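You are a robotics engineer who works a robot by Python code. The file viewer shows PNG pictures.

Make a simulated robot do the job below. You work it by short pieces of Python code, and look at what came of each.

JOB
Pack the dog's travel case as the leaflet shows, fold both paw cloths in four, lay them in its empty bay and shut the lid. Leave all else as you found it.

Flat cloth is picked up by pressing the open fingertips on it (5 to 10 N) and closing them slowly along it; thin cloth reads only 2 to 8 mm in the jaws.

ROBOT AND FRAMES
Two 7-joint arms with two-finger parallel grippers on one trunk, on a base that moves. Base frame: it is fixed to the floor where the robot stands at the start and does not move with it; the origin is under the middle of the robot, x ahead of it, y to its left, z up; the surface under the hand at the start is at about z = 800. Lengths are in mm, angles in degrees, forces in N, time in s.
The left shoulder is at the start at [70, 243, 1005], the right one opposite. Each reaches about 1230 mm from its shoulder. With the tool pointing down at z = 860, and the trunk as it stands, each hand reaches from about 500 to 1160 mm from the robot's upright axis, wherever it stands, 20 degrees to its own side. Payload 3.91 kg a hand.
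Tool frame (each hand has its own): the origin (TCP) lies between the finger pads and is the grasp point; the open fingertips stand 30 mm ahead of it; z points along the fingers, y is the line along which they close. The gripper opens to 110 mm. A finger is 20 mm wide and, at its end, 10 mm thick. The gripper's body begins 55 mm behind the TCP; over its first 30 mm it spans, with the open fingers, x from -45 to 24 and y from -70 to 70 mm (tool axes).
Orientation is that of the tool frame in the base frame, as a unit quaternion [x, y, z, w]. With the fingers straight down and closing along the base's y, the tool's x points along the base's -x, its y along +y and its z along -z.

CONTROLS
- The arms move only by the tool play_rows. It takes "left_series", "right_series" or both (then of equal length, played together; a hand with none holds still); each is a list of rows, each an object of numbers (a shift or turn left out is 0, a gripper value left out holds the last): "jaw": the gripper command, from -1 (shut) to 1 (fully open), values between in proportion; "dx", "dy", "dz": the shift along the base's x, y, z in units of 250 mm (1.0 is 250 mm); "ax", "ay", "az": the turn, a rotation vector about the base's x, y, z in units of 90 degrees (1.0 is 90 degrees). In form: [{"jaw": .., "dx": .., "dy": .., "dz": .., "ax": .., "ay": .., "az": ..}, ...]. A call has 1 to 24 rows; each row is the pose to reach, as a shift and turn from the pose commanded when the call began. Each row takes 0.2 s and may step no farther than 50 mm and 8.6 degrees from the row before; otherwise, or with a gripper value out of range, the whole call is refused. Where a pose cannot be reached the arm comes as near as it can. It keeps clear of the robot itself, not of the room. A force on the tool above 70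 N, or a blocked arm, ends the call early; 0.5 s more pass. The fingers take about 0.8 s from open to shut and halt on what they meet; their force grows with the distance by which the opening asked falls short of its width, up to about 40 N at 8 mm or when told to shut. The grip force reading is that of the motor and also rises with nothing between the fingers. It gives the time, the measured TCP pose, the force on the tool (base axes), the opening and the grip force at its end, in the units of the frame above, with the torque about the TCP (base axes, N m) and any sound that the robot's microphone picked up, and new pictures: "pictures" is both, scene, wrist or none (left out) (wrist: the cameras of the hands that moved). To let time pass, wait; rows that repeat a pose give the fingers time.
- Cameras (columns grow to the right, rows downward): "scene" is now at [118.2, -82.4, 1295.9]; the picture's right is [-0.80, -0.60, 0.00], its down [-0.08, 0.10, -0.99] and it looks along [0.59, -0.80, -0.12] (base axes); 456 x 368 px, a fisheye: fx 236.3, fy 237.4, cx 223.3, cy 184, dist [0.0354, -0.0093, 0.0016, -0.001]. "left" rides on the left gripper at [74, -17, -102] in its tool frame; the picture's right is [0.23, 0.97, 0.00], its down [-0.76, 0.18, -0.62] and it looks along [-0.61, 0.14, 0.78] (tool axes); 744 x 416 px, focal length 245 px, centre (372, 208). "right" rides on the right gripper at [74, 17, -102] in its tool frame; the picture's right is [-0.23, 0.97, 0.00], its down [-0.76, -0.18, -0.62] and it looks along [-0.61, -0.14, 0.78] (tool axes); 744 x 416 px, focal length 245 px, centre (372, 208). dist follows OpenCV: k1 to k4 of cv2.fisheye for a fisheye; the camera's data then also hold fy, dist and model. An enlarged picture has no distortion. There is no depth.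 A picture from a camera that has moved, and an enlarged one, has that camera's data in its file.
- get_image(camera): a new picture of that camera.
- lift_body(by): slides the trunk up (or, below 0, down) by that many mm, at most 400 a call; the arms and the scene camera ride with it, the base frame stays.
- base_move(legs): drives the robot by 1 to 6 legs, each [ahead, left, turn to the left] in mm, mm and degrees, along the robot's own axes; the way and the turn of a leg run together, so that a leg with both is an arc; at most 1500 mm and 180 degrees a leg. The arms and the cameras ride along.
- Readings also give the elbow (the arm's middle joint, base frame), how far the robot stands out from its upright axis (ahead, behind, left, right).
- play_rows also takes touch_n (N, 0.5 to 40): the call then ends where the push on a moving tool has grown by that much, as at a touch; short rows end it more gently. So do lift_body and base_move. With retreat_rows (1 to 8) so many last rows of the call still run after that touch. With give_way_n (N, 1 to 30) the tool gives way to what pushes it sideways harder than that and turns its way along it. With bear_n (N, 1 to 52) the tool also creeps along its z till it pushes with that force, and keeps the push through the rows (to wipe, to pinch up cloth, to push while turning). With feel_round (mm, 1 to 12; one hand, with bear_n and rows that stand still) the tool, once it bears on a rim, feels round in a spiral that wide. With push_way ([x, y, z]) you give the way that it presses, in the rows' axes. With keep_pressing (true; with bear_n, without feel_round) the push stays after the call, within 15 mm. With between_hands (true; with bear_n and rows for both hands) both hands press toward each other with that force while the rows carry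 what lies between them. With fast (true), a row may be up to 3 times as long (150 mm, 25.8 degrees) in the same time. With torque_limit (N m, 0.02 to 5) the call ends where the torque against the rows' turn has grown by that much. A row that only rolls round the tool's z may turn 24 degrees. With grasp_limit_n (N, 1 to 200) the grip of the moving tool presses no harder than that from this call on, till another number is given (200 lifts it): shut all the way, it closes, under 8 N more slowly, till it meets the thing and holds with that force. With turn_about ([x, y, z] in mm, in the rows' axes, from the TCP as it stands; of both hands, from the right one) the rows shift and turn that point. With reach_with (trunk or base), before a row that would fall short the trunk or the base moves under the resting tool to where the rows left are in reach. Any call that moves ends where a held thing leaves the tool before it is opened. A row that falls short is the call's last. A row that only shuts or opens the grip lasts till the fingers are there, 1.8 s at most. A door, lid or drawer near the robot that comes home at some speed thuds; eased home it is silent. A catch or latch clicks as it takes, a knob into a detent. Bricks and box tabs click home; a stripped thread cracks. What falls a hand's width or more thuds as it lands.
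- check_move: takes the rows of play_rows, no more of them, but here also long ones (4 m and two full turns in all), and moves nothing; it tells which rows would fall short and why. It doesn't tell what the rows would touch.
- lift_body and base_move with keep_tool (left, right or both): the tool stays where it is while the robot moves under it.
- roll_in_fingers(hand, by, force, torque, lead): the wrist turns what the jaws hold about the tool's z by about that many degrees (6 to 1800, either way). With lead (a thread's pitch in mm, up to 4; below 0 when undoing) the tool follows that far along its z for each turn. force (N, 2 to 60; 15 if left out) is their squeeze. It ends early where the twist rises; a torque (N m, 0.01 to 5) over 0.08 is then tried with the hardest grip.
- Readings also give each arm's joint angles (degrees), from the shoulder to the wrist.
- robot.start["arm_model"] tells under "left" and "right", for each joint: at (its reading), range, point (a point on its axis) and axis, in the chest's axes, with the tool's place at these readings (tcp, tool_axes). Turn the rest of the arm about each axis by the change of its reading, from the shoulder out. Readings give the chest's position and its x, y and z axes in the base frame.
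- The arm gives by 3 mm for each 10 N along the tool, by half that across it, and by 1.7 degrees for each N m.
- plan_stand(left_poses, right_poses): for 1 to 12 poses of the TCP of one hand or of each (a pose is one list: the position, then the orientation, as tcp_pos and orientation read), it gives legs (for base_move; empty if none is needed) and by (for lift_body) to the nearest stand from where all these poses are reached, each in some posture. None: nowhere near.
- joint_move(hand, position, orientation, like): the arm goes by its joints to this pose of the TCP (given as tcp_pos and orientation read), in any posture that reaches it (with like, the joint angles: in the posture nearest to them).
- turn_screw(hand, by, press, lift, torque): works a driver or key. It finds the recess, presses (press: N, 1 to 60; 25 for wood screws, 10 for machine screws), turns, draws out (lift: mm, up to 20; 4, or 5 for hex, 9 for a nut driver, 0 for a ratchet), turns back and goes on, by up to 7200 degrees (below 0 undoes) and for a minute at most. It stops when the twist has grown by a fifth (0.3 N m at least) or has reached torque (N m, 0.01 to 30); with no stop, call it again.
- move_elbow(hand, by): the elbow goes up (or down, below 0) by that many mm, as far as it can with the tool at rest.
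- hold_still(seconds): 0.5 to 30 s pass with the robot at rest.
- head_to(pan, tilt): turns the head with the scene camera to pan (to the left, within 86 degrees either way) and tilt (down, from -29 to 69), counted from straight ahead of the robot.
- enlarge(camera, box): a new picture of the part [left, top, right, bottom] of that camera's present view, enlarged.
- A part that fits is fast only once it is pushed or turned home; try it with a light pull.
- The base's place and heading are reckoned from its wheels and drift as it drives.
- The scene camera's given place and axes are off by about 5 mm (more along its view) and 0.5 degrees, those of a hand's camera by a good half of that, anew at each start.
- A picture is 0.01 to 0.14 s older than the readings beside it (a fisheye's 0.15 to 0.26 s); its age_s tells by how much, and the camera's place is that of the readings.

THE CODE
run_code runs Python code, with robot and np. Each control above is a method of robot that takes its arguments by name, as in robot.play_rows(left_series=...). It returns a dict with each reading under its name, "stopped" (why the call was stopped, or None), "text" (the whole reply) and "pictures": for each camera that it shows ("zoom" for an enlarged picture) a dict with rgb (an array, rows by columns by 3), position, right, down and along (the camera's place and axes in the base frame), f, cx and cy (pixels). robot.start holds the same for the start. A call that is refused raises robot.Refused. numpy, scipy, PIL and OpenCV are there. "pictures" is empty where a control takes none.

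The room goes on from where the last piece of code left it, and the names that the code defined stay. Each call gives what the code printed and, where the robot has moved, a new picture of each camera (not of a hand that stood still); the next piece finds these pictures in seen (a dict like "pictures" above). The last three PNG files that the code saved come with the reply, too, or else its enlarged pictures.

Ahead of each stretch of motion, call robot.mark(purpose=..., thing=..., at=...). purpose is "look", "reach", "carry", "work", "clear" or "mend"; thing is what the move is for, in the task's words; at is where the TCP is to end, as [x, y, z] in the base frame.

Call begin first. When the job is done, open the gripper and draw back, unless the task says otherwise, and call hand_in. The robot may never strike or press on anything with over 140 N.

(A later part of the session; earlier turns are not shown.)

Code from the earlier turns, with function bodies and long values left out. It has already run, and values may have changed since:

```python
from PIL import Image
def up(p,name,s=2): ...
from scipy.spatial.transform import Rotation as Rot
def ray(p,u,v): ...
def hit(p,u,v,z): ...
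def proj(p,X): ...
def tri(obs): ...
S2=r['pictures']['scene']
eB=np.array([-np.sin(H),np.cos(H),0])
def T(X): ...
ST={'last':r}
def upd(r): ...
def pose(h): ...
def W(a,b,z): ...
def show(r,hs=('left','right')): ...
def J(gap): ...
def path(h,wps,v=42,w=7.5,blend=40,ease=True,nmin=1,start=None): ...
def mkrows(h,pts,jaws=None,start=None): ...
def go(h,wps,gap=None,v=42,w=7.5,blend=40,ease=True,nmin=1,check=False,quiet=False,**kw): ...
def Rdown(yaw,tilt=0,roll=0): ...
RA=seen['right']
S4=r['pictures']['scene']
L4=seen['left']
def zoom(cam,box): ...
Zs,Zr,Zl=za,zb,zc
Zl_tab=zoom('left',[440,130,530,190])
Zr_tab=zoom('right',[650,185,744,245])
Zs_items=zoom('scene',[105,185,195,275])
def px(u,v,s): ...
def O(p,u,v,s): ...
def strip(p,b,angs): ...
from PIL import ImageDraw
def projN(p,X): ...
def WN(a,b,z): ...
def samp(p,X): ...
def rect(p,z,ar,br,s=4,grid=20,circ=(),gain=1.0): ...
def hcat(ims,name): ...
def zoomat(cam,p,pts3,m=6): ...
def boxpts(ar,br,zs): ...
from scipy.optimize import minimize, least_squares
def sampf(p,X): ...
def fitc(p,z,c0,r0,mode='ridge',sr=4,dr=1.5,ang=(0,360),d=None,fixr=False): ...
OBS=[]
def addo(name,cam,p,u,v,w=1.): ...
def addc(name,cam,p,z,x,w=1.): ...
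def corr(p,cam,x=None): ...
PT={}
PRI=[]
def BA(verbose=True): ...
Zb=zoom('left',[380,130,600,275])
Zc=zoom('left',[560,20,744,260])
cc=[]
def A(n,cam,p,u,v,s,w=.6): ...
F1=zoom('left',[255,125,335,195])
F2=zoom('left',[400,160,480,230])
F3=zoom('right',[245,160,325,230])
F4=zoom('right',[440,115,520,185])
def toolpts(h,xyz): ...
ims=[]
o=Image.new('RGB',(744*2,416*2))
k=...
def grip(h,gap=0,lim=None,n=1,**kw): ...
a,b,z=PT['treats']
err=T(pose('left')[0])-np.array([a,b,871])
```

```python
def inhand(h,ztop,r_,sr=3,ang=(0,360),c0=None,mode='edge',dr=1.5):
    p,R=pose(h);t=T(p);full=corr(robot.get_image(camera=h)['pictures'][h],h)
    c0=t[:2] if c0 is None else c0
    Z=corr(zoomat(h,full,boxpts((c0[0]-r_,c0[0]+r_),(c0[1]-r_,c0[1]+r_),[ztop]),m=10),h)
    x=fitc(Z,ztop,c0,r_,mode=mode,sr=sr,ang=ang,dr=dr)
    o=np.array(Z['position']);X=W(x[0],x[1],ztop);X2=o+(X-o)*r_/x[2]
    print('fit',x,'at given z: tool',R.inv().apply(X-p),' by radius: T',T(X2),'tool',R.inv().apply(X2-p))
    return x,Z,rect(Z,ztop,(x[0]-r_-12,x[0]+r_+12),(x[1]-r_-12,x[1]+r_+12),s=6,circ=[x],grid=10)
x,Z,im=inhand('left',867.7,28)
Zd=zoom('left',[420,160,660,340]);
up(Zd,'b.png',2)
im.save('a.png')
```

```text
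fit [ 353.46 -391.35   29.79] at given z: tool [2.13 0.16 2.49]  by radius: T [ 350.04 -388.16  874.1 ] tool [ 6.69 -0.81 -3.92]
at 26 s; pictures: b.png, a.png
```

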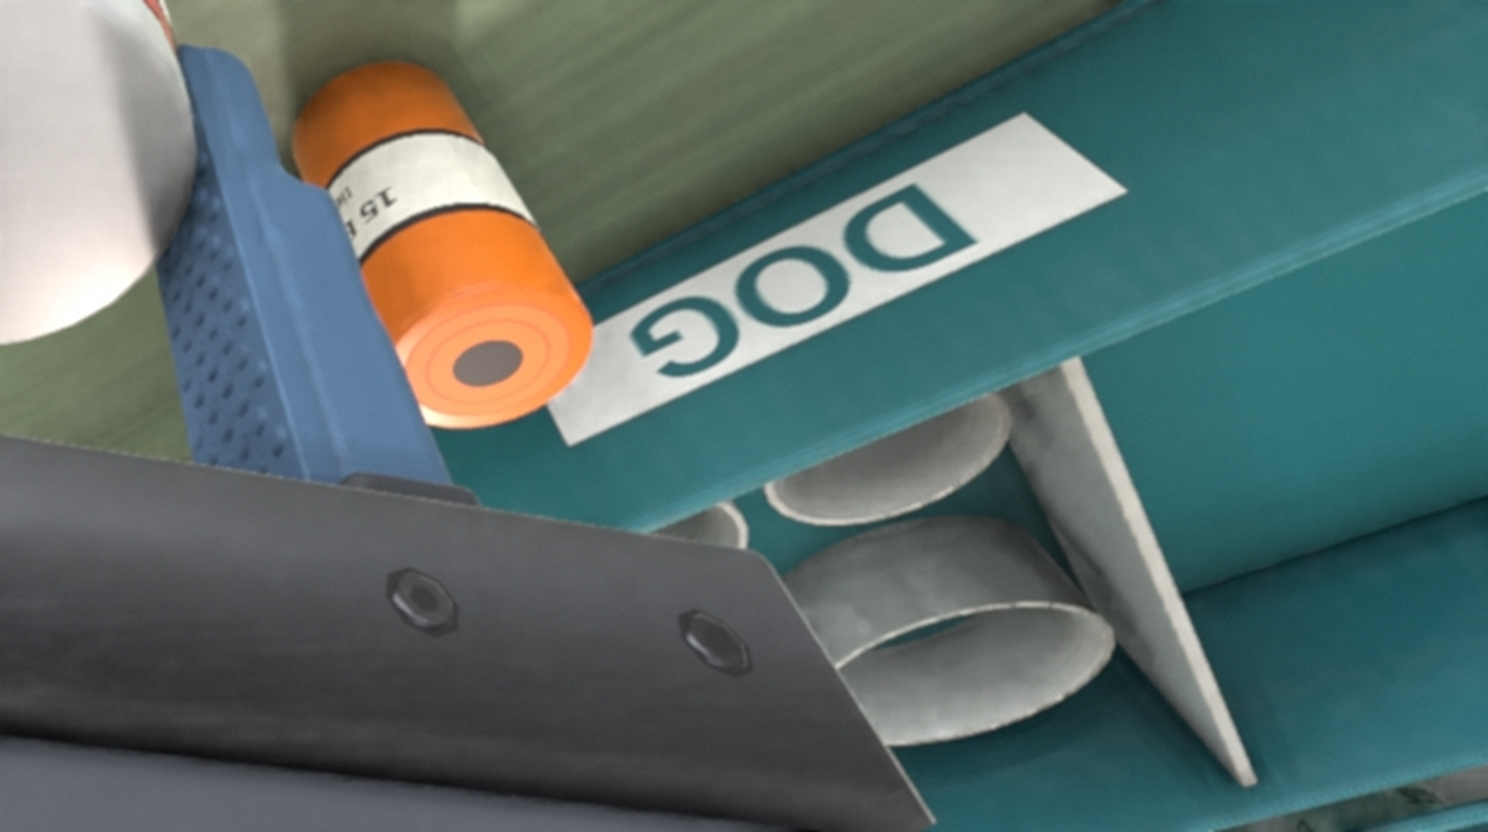

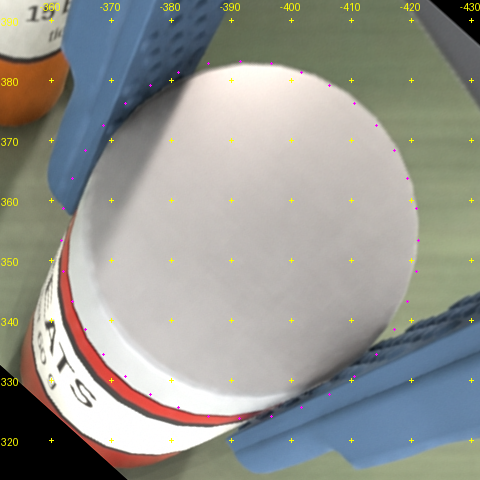

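```python
A('dogTL','left',Zd,1128,190,2,1);A('dogBL','left',Zd,1025,112,2,1);A('dogTR','left',Zd,570,447,2,1);A('roll1','left',Zd,488,363,2,1)
x=fitc(Z,867.7,(355,-393.4),28,mode='edge',sr=2,ang=(215,395),fixr=True);print(x)
BA(['ring','roll','treats','rim'])
p,R=pose('left');t=T(p)
a,b,z=PT['ring1']
robot.mark(purpose='carry',thing='treats jar',at=list(W(a,b,874)))
r=go('left',[(W(t[0]+10,t[1],965),None),(W(a-40,b-8,965),Rdown(-65)),(W(a,b,930),None)],v=40,blend=50)
```

```text
[ 354.77 -393.23   28.  ]
rimBL [ 704.82 -140.82  853.53] sd [1.09 1.05 1.35] res [0.73 0.52 0.22 0.52]
rimBR [ 706.64 -502.92  853.55] sd [1.14 0.9  1.35] res [0.19 0.18]
rimFL [ 494.32 -143.03  855.73] sd [5.93 2.81 5.52] res [0.42 1.04]
ring1 [ 653.92 -333.96  827.2 ] sd [0.84 0.78 1.12] res [0.05 0.06 0.17 0.11]
ring2 [ 654.07 -398.82  827.23] sd [0.88 0.76 1.12] res [0.26 0.11 0.15]
ring3 [ 654.17 -463.58  827.24] sd [0.92 0.75 1.11] res [0.35 0.23 0.09]
ring4 [ 552.   -322.23  827.24] sd [0.69 0.66 1.11] res [0.12 0.04 0.12]
ring5 [ 552.17 -374.9   827.21] sd [0.72 0.68 1.11] res [0.18 0.19]
ring6 [ 552.34 -426.84  827.2 ] sd [0.74 0.67 1.11] res [0.27 0.29]
ring7 [ 552.44 -473.83  827.22] sd [0.71 0.7  1.08] res [0.4  0.4  0.06]
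roll1 [ 434.79 -362.11  859.57] sd [0.79 0.61 1.27] res [0.26 0.17 0.15]
treats [ 355.26 -391.55  868.05] sd [0.57 0.64 1.3 ] res [0.31 0.32]
{'scene': array([ 0.42,  1.84, -1.65,  0.25,  0.43,  0.13]), 'left': array([ 3.66, -3.06, -3.57, -0.26, -0.15,  0.07]), 'right': array([-0.9 , -1.16,  2.38, -0.13,  0.19,  0.14])}
t 28.9 stopped None base [-370.5, -458.6, -17.5]
left T [ 653.68 -334.62  929.5 ] q [0.661, 0.75, 0.002, -0.001] F [-0.5, -0.1, -1.1] tq [0.03, 0.01, -0.02] gap 55.3 gf 19.1
   elbowT [ 287.77   11.15 1178.4 ] j [80.3, 40.3, -91.2, 88.0, 82.3, -81.9, -16.9]
at 29 s; pictures: scene, left
```

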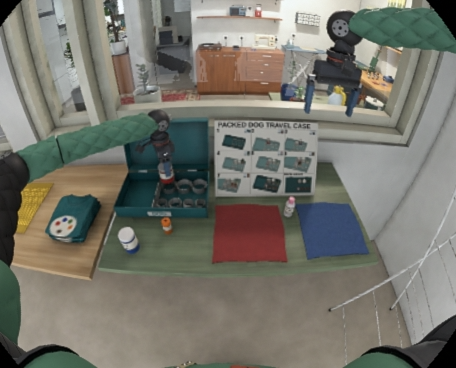

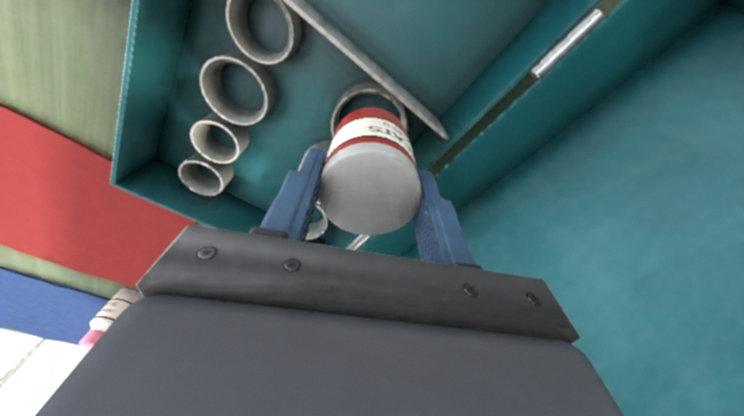

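```python
def ringview(h,ids,add=True,angs={},sr=2,name='a.png'):
    full=corr(robot.get_image(camera=h)['pictures'][h],h);ims=[];out={}
    for i in ids:
        a,b,z=PT['ring%d'%i];r_=RR[i-1]
        Zraw=zoomat(h,full,boxpts((a-r_,a+r_),(b-r_,b+r_),[z]),m=8);Z=corr(Zraw,h)
        x=fitc(Z,z,(a,b),r_,sr=sr,ang=angs.get(i,(0,360)),fixr=i in angs,dr=.75);print('ring',i,x,'d',x[:2]-[a,b]);out[i]=x
        if add:
            u,v=projN(Z,W(x[0],x[1],z));addo('ring%d'%i,h,Zraw,u,v,.5 if i in angs else 1)
        ims.append(rect(Z,z,(a-r_-8,a+r_+8),(b-r_-8,b+r_+8),s=5,circ=[x],grid=10,gain=1.2))
    hcat(ims,name);return out
RR=[31.9,31,30,21,24,19,19]
ringview('left',[1,4,5,6,7],angs={1:(45,185)})
BA(['ring','rim','h'])
```

```text
ring 1 [ 651.94 -334.     31.9 ] d [-1.98 -0.04]
ring 4 [ 551.66 -321.06   20.81] d [-0.34  1.18]
ring 5 [ 551.62 -373.68   23.85] d [-0.55  1.22]
ring 6 [ 551.75 -425.16   18.89] d [-0.59  1.68]
ring 7 [ 552.06 -471.8    19.05] d [-0.38  2.03]
hLL [ 708.06 -190.67  855.69] sd [0.81 0.77 1.09] res [0.76 1.81 0.39 0.29]
hLR [ 708.46 -229.84  855.62] sd [0.82 0.74 1.09] res [1.12 0.62 0.9  0.18]
hRL [ 709.29 -410.28  855.68] sd [0.8  0.69 1.09] res [0.6  0.81 0.42]
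hRR [ 709.82 -449.92  855.64] sd [0.86 0.68 1.09] res [1.01 0.79 0.91]
rimBL [ 704.4  -140.69  852.88] sd [0.88 0.84 1.17] res [0.73 0.59 0.27 0.51]
rimBR [ 706.55 -502.81  852.89] sd [0.9  0.72 1.18] res [0.15 0.14]
rimFL [ 494.68 -142.42  854.66] sd [5.87 2.75 5.47] res [0.42 1.03]
ring1 [ 653.53 -333.91  826.68] sd [0.59 0.59 0.94] res [0.12 0.12 0.19 0.24 1.24]
ring2 [ 653.83 -398.73  826.67] sd [0.64 0.59 0.93] res [0.28 0.08 0.2 ]
ring3 [ 653.98 -463.49  826.68] sd [0.67 0.58 0.93] res [0.37 0.18 0.15]
ring4 [ 551.85 -322.05  826.66] sd [0.48 0.53 0.92] res [0.15 0.11 0.18 0.12]
ring5 [ 551.97 -374.77  826.66] sd [0.5  0.54 0.92] res [0.24 0.22 0.03]
ring6 [ 552.18 -426.65  826.62] sd [0.52 0.55 0.91] res [0.3  0.34 0.12]
ring7 [ 552.43 -473.66  826.61] sd [0.53 0.54 0.91] res [0.37 0.48 0.16 0.19]
{'scene': array([ 0.3 ,  0.42, -1.58,  0.14,  0.43,  0.1 ]), 'left': array([ 3.84, -2.65, -3.27, -0.2 , -0.16, -0.01]), 'right': array([-0.75, -1.11,  2.62, -0.1 ,  0.18,  0.1 ])}
at 29 s; pictures: a.png
```

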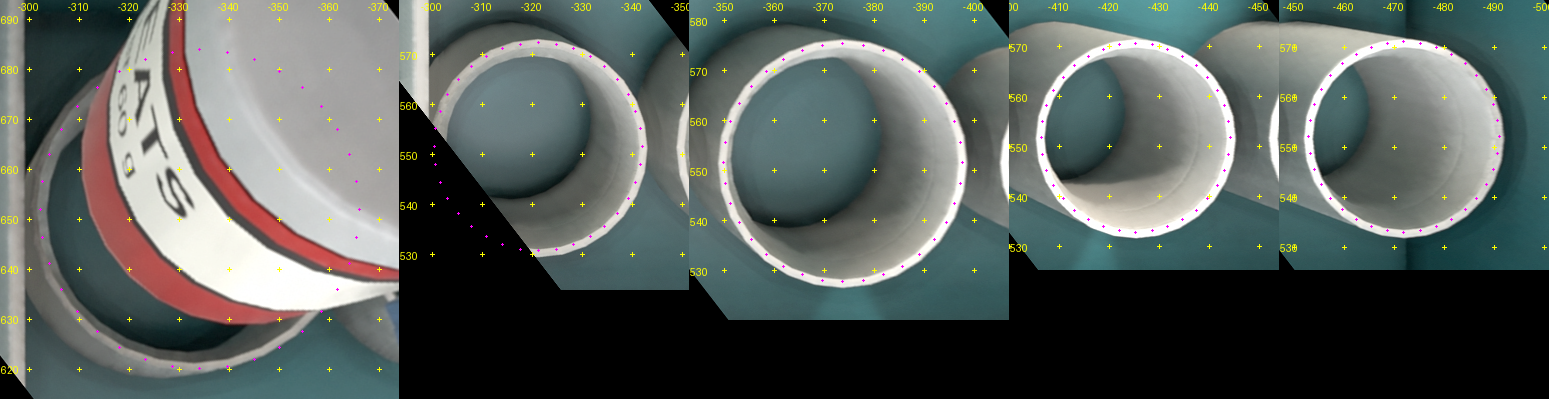

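```python
OBS[:]=[o for i,o in enumerate(OBS) if not(o[0]=='ring1' and o[5]==.5)]
r=go('left',[(W(653.5,-333.7,869),Rdown(-65))],v=10,touch_n=4)
```

```text
t 32.0 stopped stopped in row 8 (left hand): the force on the tool changed by as much as was asked; the commanded pose now lies on the row's line, as far along as the tool got base [-370.5, -458.6, -17.5]
left T [ 653.65 -334.21  876.4 ] q [0.658, 0.753, 0.001, 0.0] F [0.4, -0.1, -0.1] tq [-0.07, 0.02, 0.01] gap 55.3 gf 19.0
   elbowT [ 288.49    1.52 1153.6 ] j [76.8, 39.3, -92.0, 85.7, 80.0, -78.7, -17.0]
at 32 s; pictures: scene, left
```

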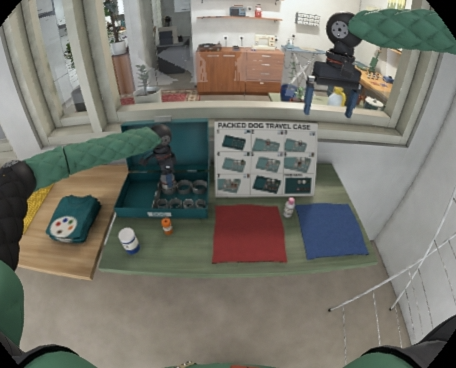

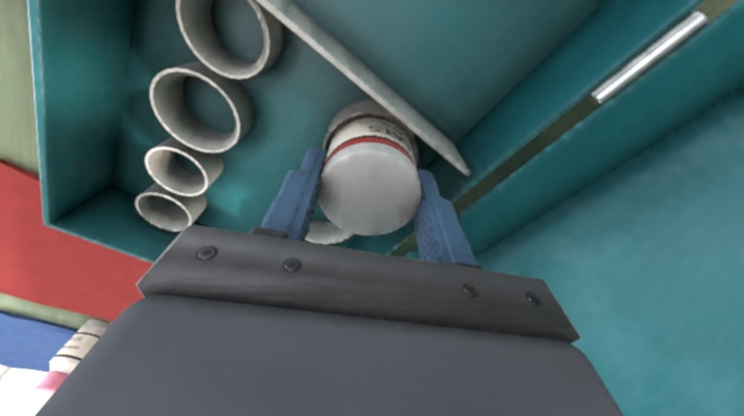

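```python
robot.mark(purpose='clear',thing='treats jar',at=list(W(653,-334,930)))
r=grip('left',65)
t=T(pose('left')[0])
robot.mark(purpose='reach',thing='kibble jar',at=list(W(357,-239,886)))
r=go('left',[(W(t[0],t[1],945),None),(W(380,-245,965),Rdown(-60)),(W(357,-239,950),None)],gap=lambda s:65 if s<1 else 74,blend=30)
x,Z,im=inhand('left',882,27,sr=5,c0=(357,-239));im.save('a.png')
```

```text
t 33.2 stopped None base [-370.5, -458.6, -17.5]
left T [ 652.48 -332.48  876.8 ] q [0.658, 0.753, 0.001, -0.001] F [-0.4, -0.1, -0.2] tq [0.0, 0.03, 0.0] gap 65.4 gf 0.1
   elbowT [ 287.38    5.05 1155.2 ] j [76.8, 39.4, -91.9, 85.9, 80.0, -78.8, -17.0]
t 36.4 stopped None base [-370.6, -458.6, -17.5]
left T [ 357.1  -240.03  948.5 ] q [0.628, 0.778, -0.003, 0.0] F [0.4, 0.1, 0.0] tq [0.04, 0.0, 0.03] gap 74.5 gf 0.0
   elbowT [  86.41  178.55 1203.5 ] j [76.2, 68.3, -92.1, 128.9, 76.3, -81.3, 1.7]
fit [ 357.89 -238.98   27.77] at given z: tool [ 0.77  1.51 66.49]  by radius: T [ 356.44 -237.28  886.68] tool [ 2.95  1.07 61.8 ]
at 36 s; pictures: scene, left, a.png
```

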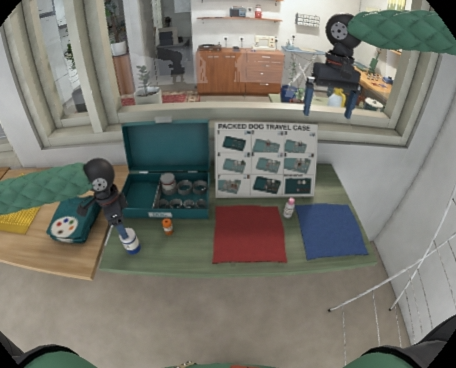

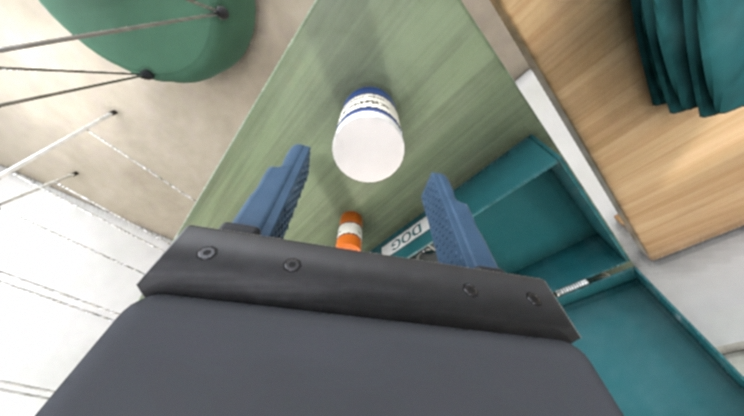

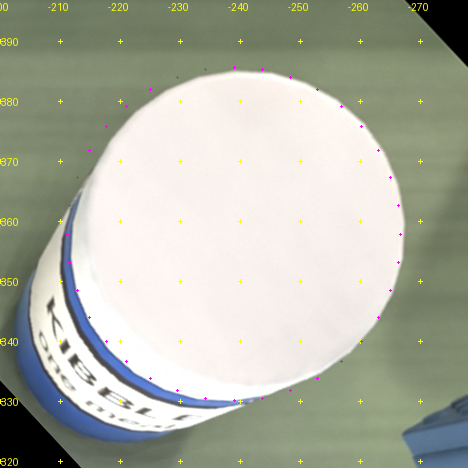

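```python
x=fitc(Z,882,(358.5,-240.5),27,mode='edge',sr=2,ang=(215,395));print(x)
u,v=projN(Z,W(x[0],x[1],882));addo('kibble','left',Z['raw'],u,v)
BA(['kibble','ring'])
zz=zoom('left',[0,0,300,210]);up(zz,'a.png',2)
Lc=corr(seen['left'],'left')
for u,v in [(222,12),(148,73),(113,113),(76,174),(180,81),(255,20)]: print((u,v),T(hit(Lc,u,v,0)),T(hit(Lc,u,v,300)))
```

```text
[ 358.43 -240.73   26.59]
kibble [ 358.91 -241.16  881.32] sd [0.59 0.6  1.17] res [0.09 0.09]
ring1 [ 653.98 -333.45  826.79] sd [0.62 0.6  0.94] res [0.05 0.06 0.19 0.13]
ring2 [ 654.24 -398.35  826.82] sd [0.66 0.59 0.93] res [0.26 0.1  0.17]
ring3 [ 654.46 -463.14  826.83] sd [0.69 0.58 0.93] res [0.35 0.22 0.1 ]
ring4 [ 552.   -321.92  826.84] sd [0.48 0.53 0.92] res [0.16 0.05 0.11 0.05]
ring5 [ 552.18 -374.63  826.84] sd [0.51 0.54 0.92] res [0.26 0.18 0.08]
ring6 [ 552.43 -426.49  826.79] sd [0.53 0.54 0.91] res [0.3  0.33 0.13]
ring7 [ 552.73 -473.48  826.77] sd [0.54 0.54 0.91] res [0.36 0.48 0.17 0.21]
{'scene': array([ 0.96,  1.37, -1.73,  0.22,  0.38,  0.06]), 'left': array([ 3.63, -2.81, -3.24, -0.27, -0.08, -0.03]), 'right': array([-0.87, -1.29,  2.49, -0.18,  0.23,  0.08])}
(222, 12) [ -64.97 -528.5     0.  ] [  40.85 -428.33  300.  ]
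(148, 73) [-200.96 -903.85    0.  ] [ -56.3  -696.46  300.  ]
(113, 113) [ -271.1  -1174.37     0.  ] [-106.4  -889.71  300.  ]
(76, 174) [ -350.34 -1656.32     0.  ] [ -163.01 -1233.99   300.  ]
(180, 81) [-101.93 -849.66    0.  ] [  14.45 -657.75  300.  ]
(255, 20) [  26.23 -472.92    0.  ] [ 105.99 -388.62  300.  ]
at 36 s; pictures: a.png
```

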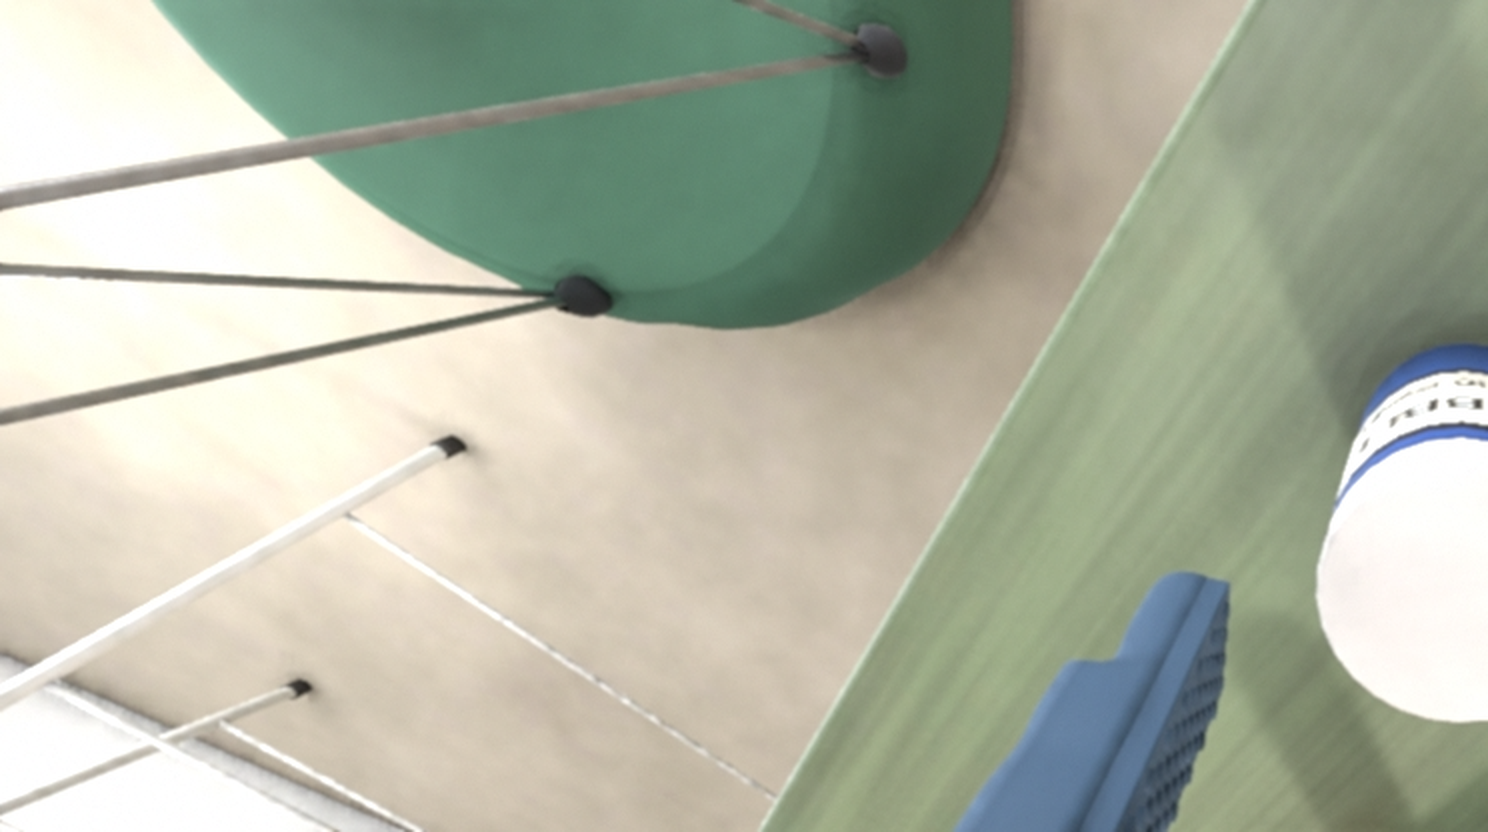

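```python
a,b,z=PT['kibble']
r=go('left',[(W(a,b,882),Rdown(-60))],gap=70,v=30)
r=grip('left',0,20)
zg=pose('left')[0][2]
x,Z,im=inhand('left',881.3,27,sr=3,ang=(215,395),dr=.75);im.save('a.png')
p,R=pose('left');t=T(p);off=R.inv().apply(W(x[0],x[1],881.3)-p);off[2]=0
if abs(r['left_finger_gap']-53.5)<3:
    a,b,z=PT['ring2'];Rg=Rdown(-65);tg=W(a,b,955)-Rg.apply(off)
    robot.mark(purpose='carry',thing='kibble jar',at=list(W(a,b,887)))
    r=go('left',[(W(t[0]+10,t[1]-5,985),None),(W(a-45,b+5,985),Rg),(tg,None)],v=40,blend=50)
    print(T(tg))
```

```text
t 37.7 stopped None base [-370.5, -458.6, -17.5]
left T [ 358.94 -240.18  881.9 ] q [0.625, 0.781, 0.002, 0.002] F [-0.1, -1.1, -0.9] tq [0.02, -0.01, -0.01] gap 70.2 gf 0.1
   elbowT [  94.49  171.87 1180.9 ] j [73.3, 66.5, -96.0, 126.3, 70.9, -76.8, 2.8]
t 39.5 stopped None base [-370.5, -458.6, -17.5]
left T [ 360.01 -240.58  882.2 ] q [0.625, 0.781, -0.001, 0.001] F [0.7, 0.3, -0.2] tq [-0.01, 0.04, 0.03] gap 53.0 gf 19.8
   elbowT [  93.56  170.84 1178.9 ] j [73.3, 66.4, -95.9, 126.1, 71.4, -76.7, 2.5]
fit [ 361.75 -241.4    26.31] at given z: tool [-1.59  1.1   0.9 ]  by radius: T [ 363.18 -242.99  878.58] tool [-3.67  1.54  3.63]
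t 43.2 stopped None base [-370.5, -458.6, -17.5]
left T [ 651.09 -397.93  954.8 ] q [0.658, 0.753, 0.004, -0.001] F [0.3, 0.4, -1.6] tq [-0.01, -0.02, 0.0] gap 53.0 gf 18.9
   elbowT [ 312.68  -26.29 1186.8 ] j [81.4, 35.7, -90.4, 88.2, 82.4, -84.4, -11.8]
[ 652.58 -397.38  955.  ]
at 43 s; pictures: scene, left, a.png
```

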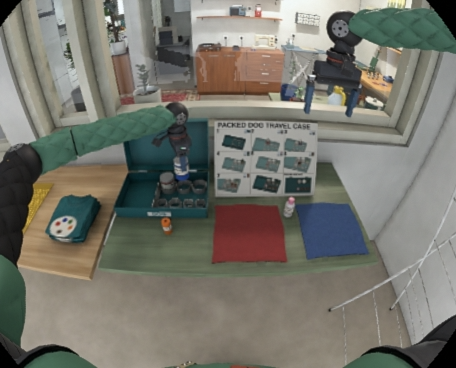

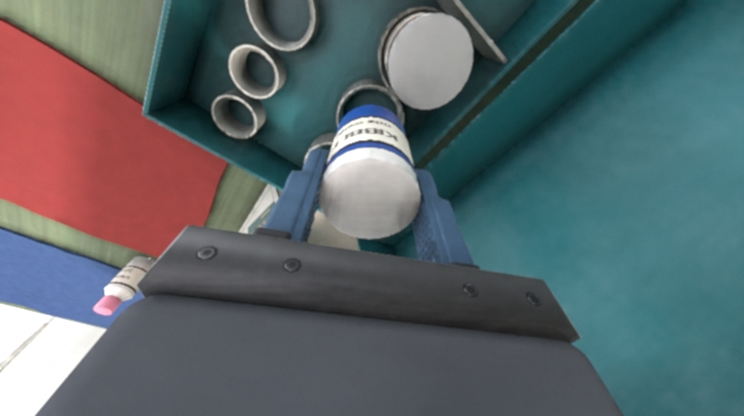

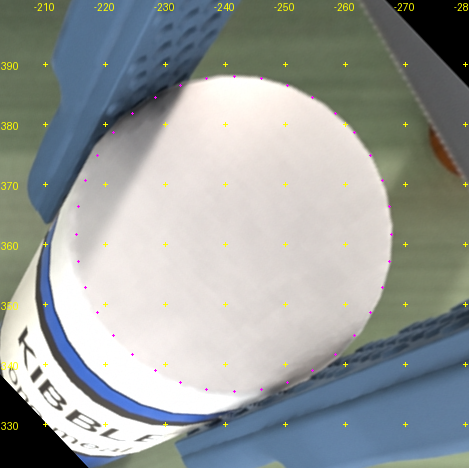

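```python
CMD={}
def meas(h):
    r=ST['last']; return np.array(r[h+'_tcp_pos'],float),Rot.from_quat(r[h+'_orientation'])
def pose_est(h): return CMD.get(h) or meas(h)
def after(h,pred,r,k=.35):
    p,R=meas(h)
    if pred is None or r['stopped'] or np.linalg.norm(p-pred[0])>4 or np.degrees((R*pred[1].inv()).magnitude())>1.5: CMD[h]=(p,R)
    else: CMD[h]=(pred[0]+k*(p-pred[0]),Rot.from_rotvec(k*(R*pred[1].inv()).as_rotvec())*pred[1])
def go(h,wps,gap=None,v=42,w=7.5,blend=40,ease=True,nmin=1,check=False,quiet=False,**kw):
    st=pose_est(h); pts=path(h,wps,v,w,blend,ease,nmin,start=st); rows=mkrows(h,pts,gap,start=st)
    if check:
        c=robot.check_move(**{h+'_series':rows[:24]}); print(len(rows),c['text']); return c
    assert len(rows)<=24,len(rows)
    r=upd(robot.play_rows(**{h+'_series':rows},**kw)); after(h,pts[-1][:2],r)
    if not quiet: show(r,(h,))
    return r
def grip(h,gap=0,lim=None,n=1,**kw):
    if lim is not None: kw['grasp_limit_n']=lim
    st=pose_est(h)
    r=upd(robot.play_rows(**{h+'_series':[dict(jaw=J(gap))]*n},**kw)); after(h,st,r); show(r,(h,)); return r
CMD['left']=(tg*.6+meas('left')[0]*.4,Rg)
o=ringview('left',[2,5,6,7],add=False,angs={2:(110,190)})
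r=go('left',[(W(653.5,-397.7,884),Rdown(-65))],v=12,touch_n=4)
```

```text
ring 2 [ 654.36 -398.12   31.  ] d [0.12 0.23]
ring 5 [ 552.96 -374.62   23.89] d [0.79 0.01]
ring 6 [ 552.99 -426.37   19.06] d [0.56 0.12]
ring 7 [ 553.14 -473.32   19.  ] d [0.41 0.17]
t 46.9 stopped stopped in row 8 (left hand): the force on the tool changed by as much as was asked; the commanded pose now lies on the row's line, as far along as the tool got base [-370.5, -458.6, -17.5]
left T [ 653.56 -398.1   886.4 ] q [0.659, 0.752, 0.001, -0.001] F [0.3, -0.5, -1.2] tq [-0.09, 0.04, 0.0] gap 53.0 gf 19.4
   elbowT [ 309.8  -33.8 1152.7] j [77.3, 34.7, -91.7, 85.5, 79.6, -80.0, -12.9]
at 47 s; pictures: scene, left, a.png
```

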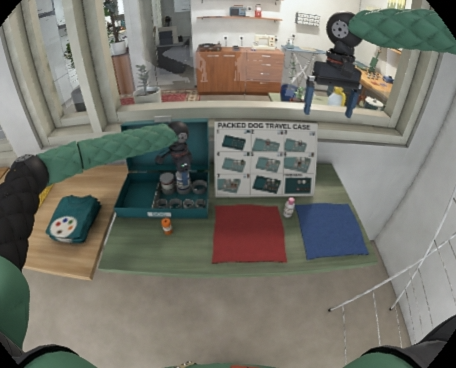

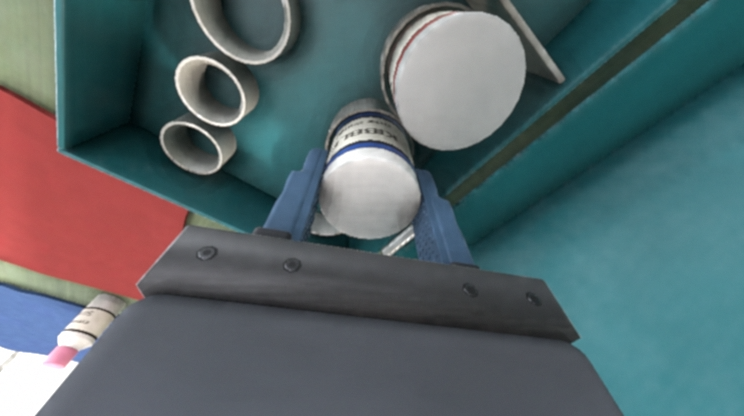

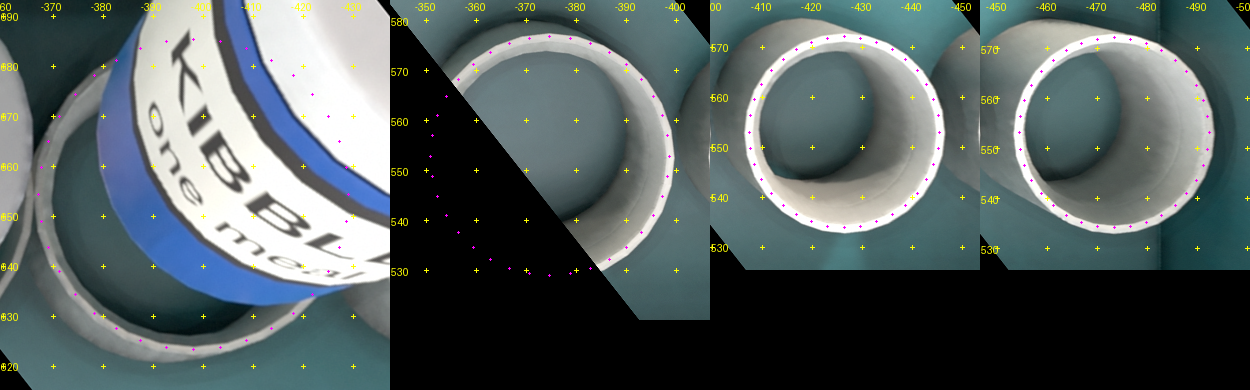

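```python
robot.mark(purpose='clear',thing='kibble jar',at=list(W(653,-398,965)))
r=grip('left',63)
t=T(pose_est('left')[0])
robot.mark(purpose='reach',thing='yellow jar behind the lid',at=list(W(730,-15,1040)))
r=go('left',[(W(t[0],t[1],965),None),(W(600,-270,1015),None),(W(615,-50,1040),None),(W(730,-15,1040),Rdown(-60))],gap=63,blend=50)
for n,o in {'tabBFR':[('scene',Zs,790,128,3),('left',Zl_tab,518,288,2),('right',Zr_tab,685,405,2)],
 'tabBFL':[('scene',Zs,586,130,3),('left',Zl_tab,962,382,2),('right',Zr_tab,1340,310,2)],
 'tabTFR':[('scene',Zs,789,66,3),('left',Zl_tab,545,395,2),('right',Zr_tab,835,560,2)],
 'tabTBR':[('scene',Zs,788,57,3),('left',Zl_tab,510,452,2),('right',Zr_tab,778,600,2)],
 'tabTBL':[('scene',Zs,581,58,3),('left',Zl_tab,958,544,2),('right',Zr_tab,1438,508,2)]}.items():
    X,e=tri([O(corr(p,c),u,v,s) for c,p,u,v,s in o]);PT[n]=T(X);print(n,T(X),e)
X,e=tri([O(corr(RA,'right'),1207,333,2),O(corr(L4,'left'),1362,428,2),O(corr(S2,'scene'),343,172,2)]);print('recess corner',T(X),e)
X,e=tri([O(corr(RA,'right'),1192,358,2),O(corr(L4,'left'),1360,445,2),O(corr(S2,'scene'),378,138,2)]);print('frame corner',T(X),e)
```

```text
t 47.7 stopped None base [-370.5, -458.6, -17.5]
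left T [ 652.92 -396.41  886.4 ] q [0.659, 0.752, 0.002, 0.0] F [0.4, 0.3, -0.4] tq [0.0, 0.01, -0.06] gap 63.2 gf 0.1
   elbowT [ 311.42  -31.62 1156.8 ] j [77.3, 34.8, -91.7, 85.6, 79.6, -80.0, -12.9]
t 52.0 stopped None base [-370.5, -458.6, -17.5]
left T [ 729.08  -16.74 1040.  ] q [0.626, 0.78, 0.0, 0.0] F [0.0, 0.3, 0.1] tq [-0.04, -0.01, 0.02] gap 63.2 gf 0.1
   elbowT [ 226.83   83.37 1230.1 ] j [85.6, 50.6, -86.6, 66.5, 87.3, -88.4, -43.9]
tabBFR [ 774.29 -354.5  1059.99] [0.6, 0.8, 0.9]
tabBFL [ 774.08 -286.02 1059.73] [0.9, 0.9, 1.0]
tabTFR [ 779.65 -355.62 1081.09] [1.1, 1.4, 0.5]
tabTBR [ 789.6  -354.1  1078.72] [0.3, 0.7, 0.6]
tabTBL [ 789.96 -285.   1078.02] [1.3, 1.2, 1.2]
recess corner [876.93 463.47 907.48] [5.4, 3.2, 2.4]
frame corner [873.78 385.31 974.94] [0.5, 4.3, 4.8]
at 52 s; pictures: scene, left
```

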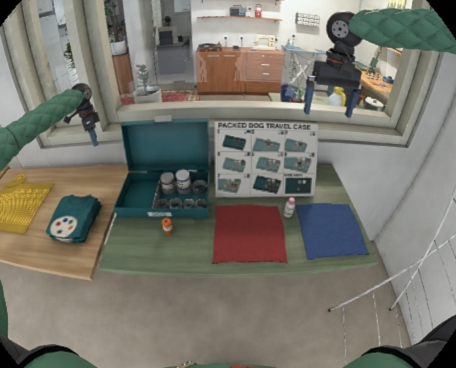

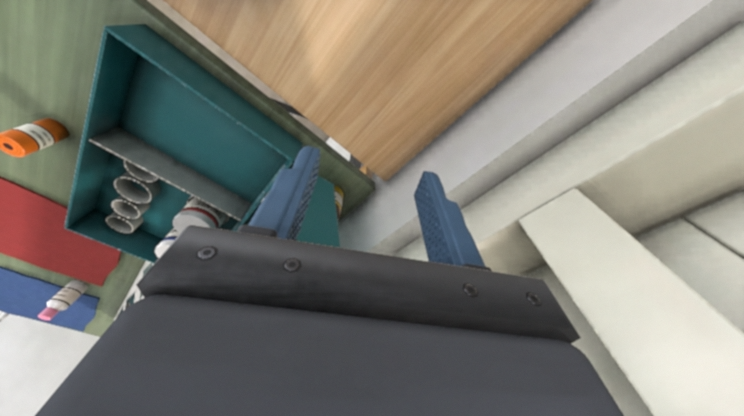

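```python
L6=corr(seen['left'],'left')
zz=zoom('left',[300,130,500,270]);up(zz,'a.png',2)
for n,(u,v) in dict(woodcorner=(385,182),wood2=(590,1),sill1=(447,193),sill2=(720,8),fr1=(470,203),fr2=(740,38)).items():
    print(n,[T(hit(L6,u,v,z)) for z in (800,905,975)])
RAc=corr(RA,'right');S4c=corr(S4,'scene')
print('RA sill',[T(hit(RAc,800/2,279/2,z)) for z in (890,905,920)],'S4 sill',[T(hit(S4c,280/3,437/3,z)) for z in (890,905,920)])
HG=np.array([709.2,855.7]); TH0=103.8
def lidpt(th,r_,d): 
    t=np.radians(th); return HG[0]-r_*np.cos(t)+d*np.sin(t),HG[1]+r_*np.sin(t)+d*np.cos(t)
def tolid(a,z,th=TH0):
    t=np.radians(th);da,dz=a-HG[0],z-HG[1];return -da*np.cos(t)+dz*np.sin(t),da*np.sin(t)+dz*np.cos(t)
for n in ['tabBFR','tabTFR','tabTBR','lidTL','lidTLb','lidTR','lidTRb']:print(n,np.array(tolid(PT[n][0],PT[n][2])))
def Rlid(phi,lam,side=1):
    f,l=np.radians(phi),np.radians(lam);u=W(np.cos(f),0,-np.sin(f))
    z=np.cos(l)*u+np.sin(l)*eB;x=side*(-np.cos(l)*eB+np.sin(l)*u);return Rot.from_matrix(np.stack([x,np.cross(z,x),z],1))
def lidpose(th,phi,lam=25,rt=221,d=19.5,b=-314,side=1):
    R=Rlid(phi,lam,side);a,z=lidpt(th,rt,d);return W(a,b,z)-R.apply([0,0,30]),R
def chk(h,poses):
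    st=pose_est(h);rows=mkrows(h,[(p,R,0) for p,R in poses],start=st);c=robot.check_move(**{h+'_series':rows});print(c['text'])
for side in (1,-1):
    chk('right',[lidpose(TH0,97,rt=290,side=side)]+[lidpose(th,np.interp(th,[15,TH0],[24,97]),side=side) for th in np.linspace(TH0,15,8)])
```

```text
woodcorner [array([ 842.68, -102.87,  800.  ]), array([791.98, -58.15, 905.  ]), array([758.17, -28.33, 975.  ])]
wood2 [array([839.8 , 208.41, 800.  ]), array([789.98, 157.81, 905.  ]), array([756.76, 124.08, 975.  ])]
sill1 [array([935.45, -45.8 , 800.  ]), array([856.33, -18.55, 905.  ]), array([803.59,  -0.39, 975.  ])]
sill2 [array([948.26, 302.52, 800.  ]), array([865.22, 223.1 , 905.  ]), array([809.86, 170.16, 975.  ])]
fr1 [array([982.65, -30.84, 800.  ]), array([889.08,  -8.17, 905.  ]), array([826.7 ,   6.94, 975.  ])]
fr2 [array([1000.46,  314.99,  800.  ]), array([901.44, 231.75, 905.  ]), array([835.42, 176.26, 975.  ])]
RA sill [array([859.24,   9.14, 890.  ]), array([853.02,   6.73, 905.  ]), array([846.81,   4.31, 920.  ])] S4 sill [array([886.83, 108.  , 890.  ]), array([862.97,  91.34, 905.  ]), array([839.11,  74.68, 920.  ])]
tabBFR [213.92  14.48]
tabTFR [235.69  14.65]
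tabTBR [235.76  24.88]
lidTL [211.04   2.24]
lidTLb [211.09  58.38]
lidTR [212.1    3.97]
lidTRb [213.06  60.  ]
right hand would fall short: row 1, 2, 3, 4, 5, 6, 7, 8, 9 (row 1: joint 1, 2 at its end (1 is at the shoulder); short by 363.0 mm and 53.0 degrees; another posture of the arm reaches the last pose; with reach_with the robot looks for a place from which the rows are in reach)
right hand would fall short: row 1, 2, 3, 4, 5, 6, 7, 8, 9 (row 1: joint 1, 2 at its end (1 is at the shoulder); short by 392.0 mm and 60.0 degrees; another posture of the arm reaches the last pose; with reach_with the robot looks for a place from which the rows are in reach)
at 52 s; pictures: scene, a.png
```

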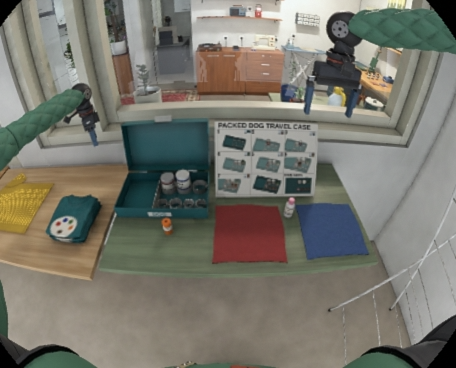

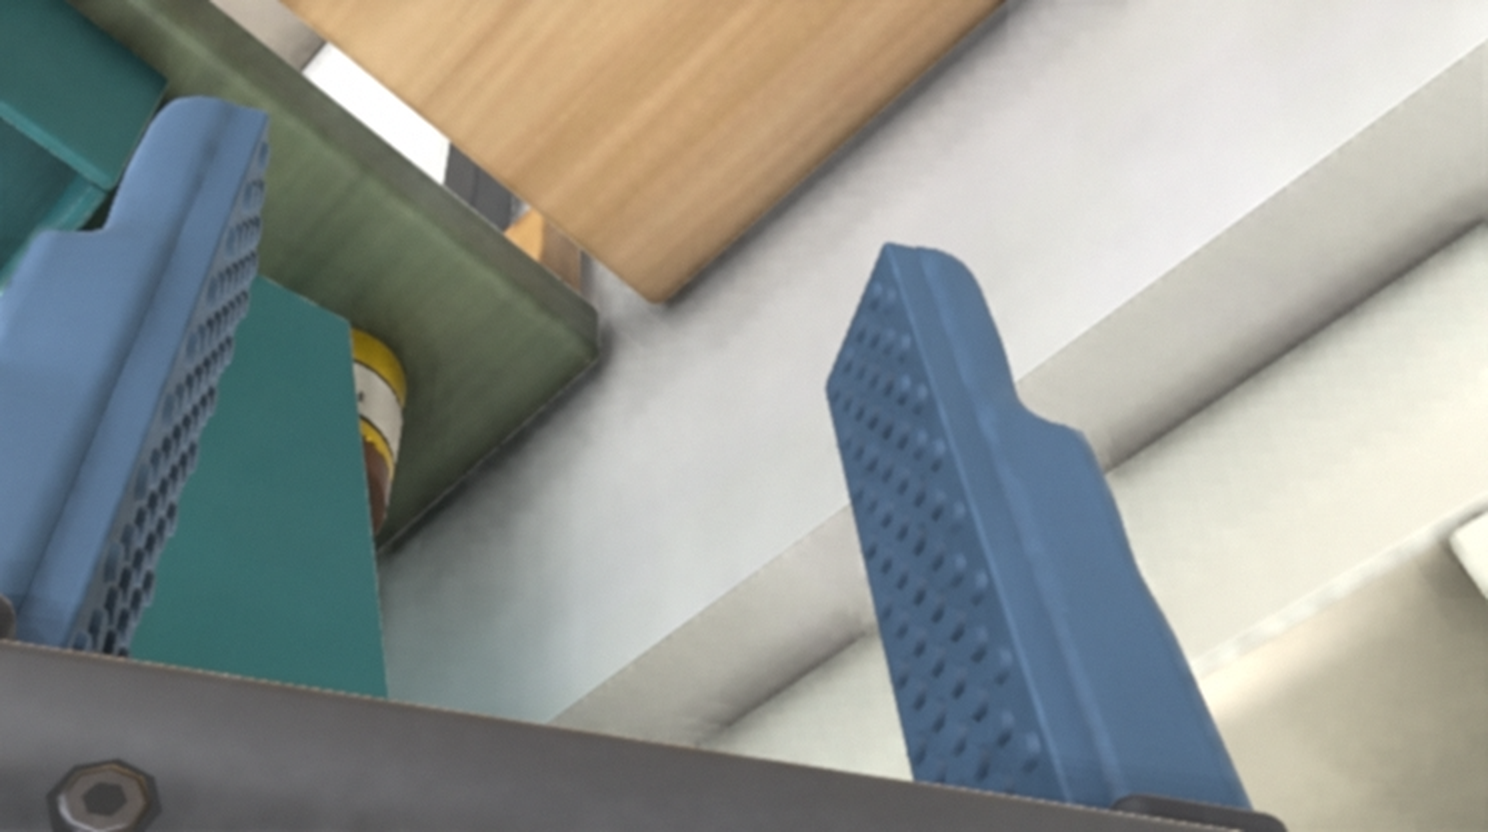

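```python
AM=robot.start['arm_model']
def chest():
    r=ST['last'];C=np.array(r['chest axes'],float).T;return np.array(r['chest position'],float),Rot.from_matrix(C).as_matrix()
def fk(h,q,ch=None):
    m=AM[h];R=np.eye(3);t=np.zeros(3);P=[];Ax=[]
    for i in range(7):
        pt=np.array(m['point'][i]);ax=np.array(m['axis'][i]);ax=ax/np.linalg.norm(ax)
        P.append(R@pt+t);Ax.append(R@ax)
        Ri=Rot.from_rotvec(ax*np.radians(q[i]-m['at'][i])).as_matrix()
        t=t+R@(pt-Ri@pt);R=R@Ri
    c,C=ch or chest()
    tcp=c+C@(R@np.array(m['tcp'])+t);Rt=C@R@Rot.from_matrix(np.array(m['tool_axes']).T).as_matrix()
    return tcp,Rt,np.array([c+C@p for p in P]),np.array([C@a for a in Ax])
for h in ('left','right'):
    tcp,Rt,P,_=fk(h,ST['last'][h+'_joint angles']);print(T(tcp),T(meas(h)[0]),np.degrees((Rot.from_matrix(Rt)*meas(h)[1].inv()).magnitude()),T(P[3]),T(np.array(ST['last'][h+'_elbow'])),T(P[5]),T(P[1]))
def ik(h,p,R,q0,ez=None,ch=None,wq=.02):
    rg=np.array(AM[h]['range']);Rm=R.as_matrix();ch=ch or chest()
    def f(q):
        tcp,Rt,P,_=fk(h,q,ch);e=[tcp-p,300*Rot.from_matrix(Rt@Rm.T).as_rotvec(),wq*(q-np.array(q0))]
        if ez is not None:e.append([.05*(P[3][2]-ez)])
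        return np.concatenate(e)
    s=least_squares(f,np.clip(q0,rg[:,0]+.1,rg[:,1]-.1),bounds=(rg[:,0],rg[:,1]),max_nfev=60)
    return s.x,np.linalg.norm(s.fun[:6])
rng=np.random.default_rng(0)
for side in (1,-1):
    p,R=lidpose(TH0,97,rt=280,side=side);sol=[]
    for k in range(14):
        rg=np.array(AM['right']['range']);q0=rng.uniform(rg[:,0],rg[:,1]);q,e=ik('right',p,R,q0,ez=1330,wq=.001)
        if e<3 and not any(np.abs(q-s).max()<10 for s in sol):sol.append(q);print(side,q.round(0),T(fk('right',q)[2][3]).round(0),round(e,1))
```

```text
[ 722.12  -12.51 1026.29] [ 729.08  -16.74 1040.  ] 0.5578817057423913 [ 230.67   90.03 1227.61] [ 226.83   83.37 1230.1 ] [ 720.66  -11.6  1216.31] [-141.09 -303.47 1256.37]
[ 454.13 -823.87 1264.22] [ 463.04 -828.4  1276.6 ] 0.6687105319233348 [   97.8  -1152.42  1581.26] [   91.84 -1159.24  1578.6 ] [ 452.64 -823.04 1454.25] [-141.96 -788.46 1258.94]
1 [ 101.  -14. -128.   21.  -23.   80.  118.] [ 372. -632. 1330.] 0.0
1 [ 101.  -14. -128.   21.  157.  -80.  -62.] [ 372. -632. 1330.] 0.0
-1 [ 101.  -14. -128.   21.  157.  -80.  118.] [ 372. -631. 1330.] 0.0
-1 [ 101.  -14. -128.   21.  -23.   80.  -62.] [ 372. -631. 1330.] 0.0
at 52 s; pictures: none, as the robot has not moved
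```

```python
def simpath(h,q0,poses,ch=None,Wt=None):
    ch=ch or chest();q=np.array(q0,float);rg=np.array(AM[h]['range']);out=[]
    Wt=np.ones(7) if Wt is None else Wt
    for p,R in poses:
        for it in range(6):
            tcp,Rt,P,Ax=fk(h,q,ch);Jm=np.vstack([np.cross(Ax,tcp-P).T/1000,Ax.T*.3])
            e=np.r_[(p-tcp)/1000,.3*Rot.from_matrix(R.as_matrix()@Rt.T).as_rotvec()]
            Jw=Jm*Wt;dq=Wt*(Jw.T@np.linalg.solve(Jw@Jw.T+1e-4*np.eye(6),e))
            q=np.clip(q+np.degrees(dq),rg[:,0],rg[:,1])
        tcp,Rt,P,Ax=fk(h,q,ch);out.append((q.copy(),P,np.linalg.norm(p-tcp)))
    return out
def simgo(h,q0,wps,ch=None):
    tcp,Rt,_,_=fk(h,q0,ch);pts=path(h,wps,v=25,w=5,start=(tcp,Rot.from_matrix(Rt)));return simpath(h,q0,[x[:2] for x in pts],ch)
o=simgo('left',[99.6,13.7,-68.7,65.6,88.7,-114.8,53.4],[(W(346,-385,962),Rdown(-55))]);print(o[-1][0],T(o[-1][1][3]),'obs [80.4 52 -92.8 130.5 78.2 -85.8 24.3] [213 93 1191]')
o=simgo('left',[73.3,50.1,-97.4,126.2,68.7,-80.1,23.6],[(W(357,-390,952),None),(W(607,-338,952),Rdown(-65)),(W(647,-330,917),None)]);print(o[-1][0],T(o[-1][1][3]),'obs [80.3 40.3 -91.2 88 82.3 -81.9 -16.9] [288 11 1178]')
RK=[W(-277,-1226,1305),W(330,-1335,1305)]
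def segd(X,a,b):
    t=np.clip((X-a)@(b-a)/((b-a)@(b-a)),0,1);return np.linalg.norm(X-a-t*(b-a))
def rackd(P):
    pts=[P[1]+f*(P[3]-P[1]) for f in np.linspace(0,1,8)]+[P[3]+f*(P[5]-P[3]) for f in np.linspace(0,1,8)]
    best=1e9
    for dz,db in [(0,0),(-120,-57),(-240,-114),(-480,-200)]:
        o=W(0,db,dz);best=min(best,min(segd(X,RK[0]+o,RK[1]+o) for X in pts))
    return round(best)
c,C=chest();chU=(c+[0,0,230],C)
qc=np.array(ST['last']['right_joint angles'])
ph,Rh=lidpose(TH0,97,rt=280);qt,e=ik('right',ph,Rh,[95,0,-105,30,130,-85,-60],ez=1300);print('target',qt,e,T(fk('right',qt)[2][3]))
def jint(qa,qb,ch):
    a=fk('right',qa,ch)[0];b=fk('right',qb,ch)[0]
    for f in np.linspace(0,1,7):
        q=qa+f*(qb-qa);tcp,Rt,P,_=fk('right',q,ch);print(q.round(0),'tcp',T(tcp).round(0),'dev',round(segd(tcp,a,b)),'elb',T(P[3]).round(0),'rack',rackd(P),'tilt',round(np.degrees(np.arccos(-Rt[2,2]))))
jint(qc,qt,chU)
qm=np.array([100,60,-110,120,110,-75,0.]);print();jint(qc,qm,chU);print();jint(qm,qt,chU)
```

```text
[ 66.78  51.03 -77.4  130.43  75.19 -95.2   22.27] [ 201.25   92.78 1116.2 ] obs [80.4 52 -92.8 130.5 78.2 -85.8 24.3] [213 93 1191]
[ 80.66  39.99 -92.02  87.59  82.89 -81.9  -16.63] [ 291.66   14.42 1181.89] obs [80.3 40.3 -91.2 88 82.3 -81.9 -16.9] [288 11 1178]
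target [ 95.43 -11.66 -98.28  21.12 125.62 -83.59 -57.11] 0.003145955608989128 [ 378.67 -643.84 1301.67]
[-33. 135.  39. 114. 123. -73.  47.] tcp [ 454. -824. 1494.] dev 0 elb [   98. -1152.  1811.] rack 453 tilt 1
[-11. 111.  16.  99. 123. -75.  29.] tcp [  466. -1154.  1520.] dev 331 elb [  -68. -1290.  1681.] rack 340 tilt 20
[ 10.  86.  -7.  83. 124. -76.  12.] tcp [  456. -1314.  1335.] dev 515 elb [ -100. -1328.  1458.] rack 158 tilt 41
[ 31.  62. -30.  68. 124. -78.  -5.] tcp [  564. -1198.  1119.] dev 541 elb [   26. -1257.  1275.] rack 37 tilt 58
[ 53.  37. -53.  52. 125. -80. -23.] tcp [ 718. -893. 1062.] dev 482 elb [  228. -1094.  1237.] rack 229 tilt 64
[ 74.  13. -75.  37. 125. -82. -40.] tcp [ 801. -573. 1170.] dev 282 elb [ 375. -875. 1351.] rack 463 tilt 52
[ 95. -12. -98.  21. 126. -84. -57.] tcp [ 798. -327. 1380.] dev 0 elb [ 379. -644. 1532.] rack 490 tilt 26

[-33. 135.  39. 114. 123. -73.  47.] tcp [ 454. -824. 1494.] dev 0 elb [   98. -1152.  1811.] rack 453 tilt 1
[-11. 123.  14. 115. 121. -73.  39.] tcp [  406. -1017.  1503.] dev 199 elb [  -52. -1238.  1778.] rack 408 tilt 5
[ 12. 110. -11. 116. 119. -74.  31.] tcp [  350. -1112.  1437.] dev 307 elb [ -143. -1298.  1674.] rack 331 tilt 13
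[ 34.  98. -36. 117. 116. -74.  23.] tcp [  339. -1094.  1340.] dev 295 elb [ -145. -1327.  1550.] rack 231 tilt 24
[ 56.  85. -60. 118. 114. -74.  16.] tcp [ 363. -992. 1272.] dev 194 elb [  -67. -1325.  1462.] rack 152 tilt 31
[ 78.  73. -85. 119. 112. -75.   8.] tcp [ 383. -871. 1246.] dev 73 elb [   51. -1294.  1453.] rack 148 tilt 30
[ 100.   60. -110.  120.  110.  -75.    0.] tcp [ 386. -797. 1244.] dev 0 elb [  156. -1240.  1531.] rack 234 tilt 21

[ 100.   60. -110.  120.  110.  -75.    0.] tcp [ 386. -797. 1244.] dev 0 elb [  156. -1240.  1531.] rack 234 tilt 21
[  99.   48. -108.  104.  113.  -76.  -10.] tcp [ 514. -755. 1255.] dev 69 elb [  242. -1168.  1541.] rack 280 tilt 19
[  98.   36. -106.   87.  115.  -78.  -19.] tcp [ 623. -691. 1276.] dev 109 elb [  312. -1079.  1547.] rack 347 tilt 17
[  98.   24. -104.   71.  118.  -79.  -29.] tcp [ 708. -609. 1303.] dev 120 elb [ 362. -978. 1549.] rack 433 tilt 17
[  97.   12. -102.   54.  120.  -81.  -38.] tcp [ 767. -517. 1332.] dev 102 elb [ 391. -868. 1546.] rack 490 tilt 19
[  96.    0. -100.   38.  123.  -82.  -48.] tcp [ 797. -421. 1358.] dev 61 elb [ 397. -755. 1540.] rack 490 tilt 22
[ 95. -12. -98.  21. 126. -84. -57.] tcp [ 798. -327. 1380.] dev 0 elb [ 379. -644. 1532.] rack 490 tilt 26
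at 52 s; pictures: none, as the robot has not moved
```

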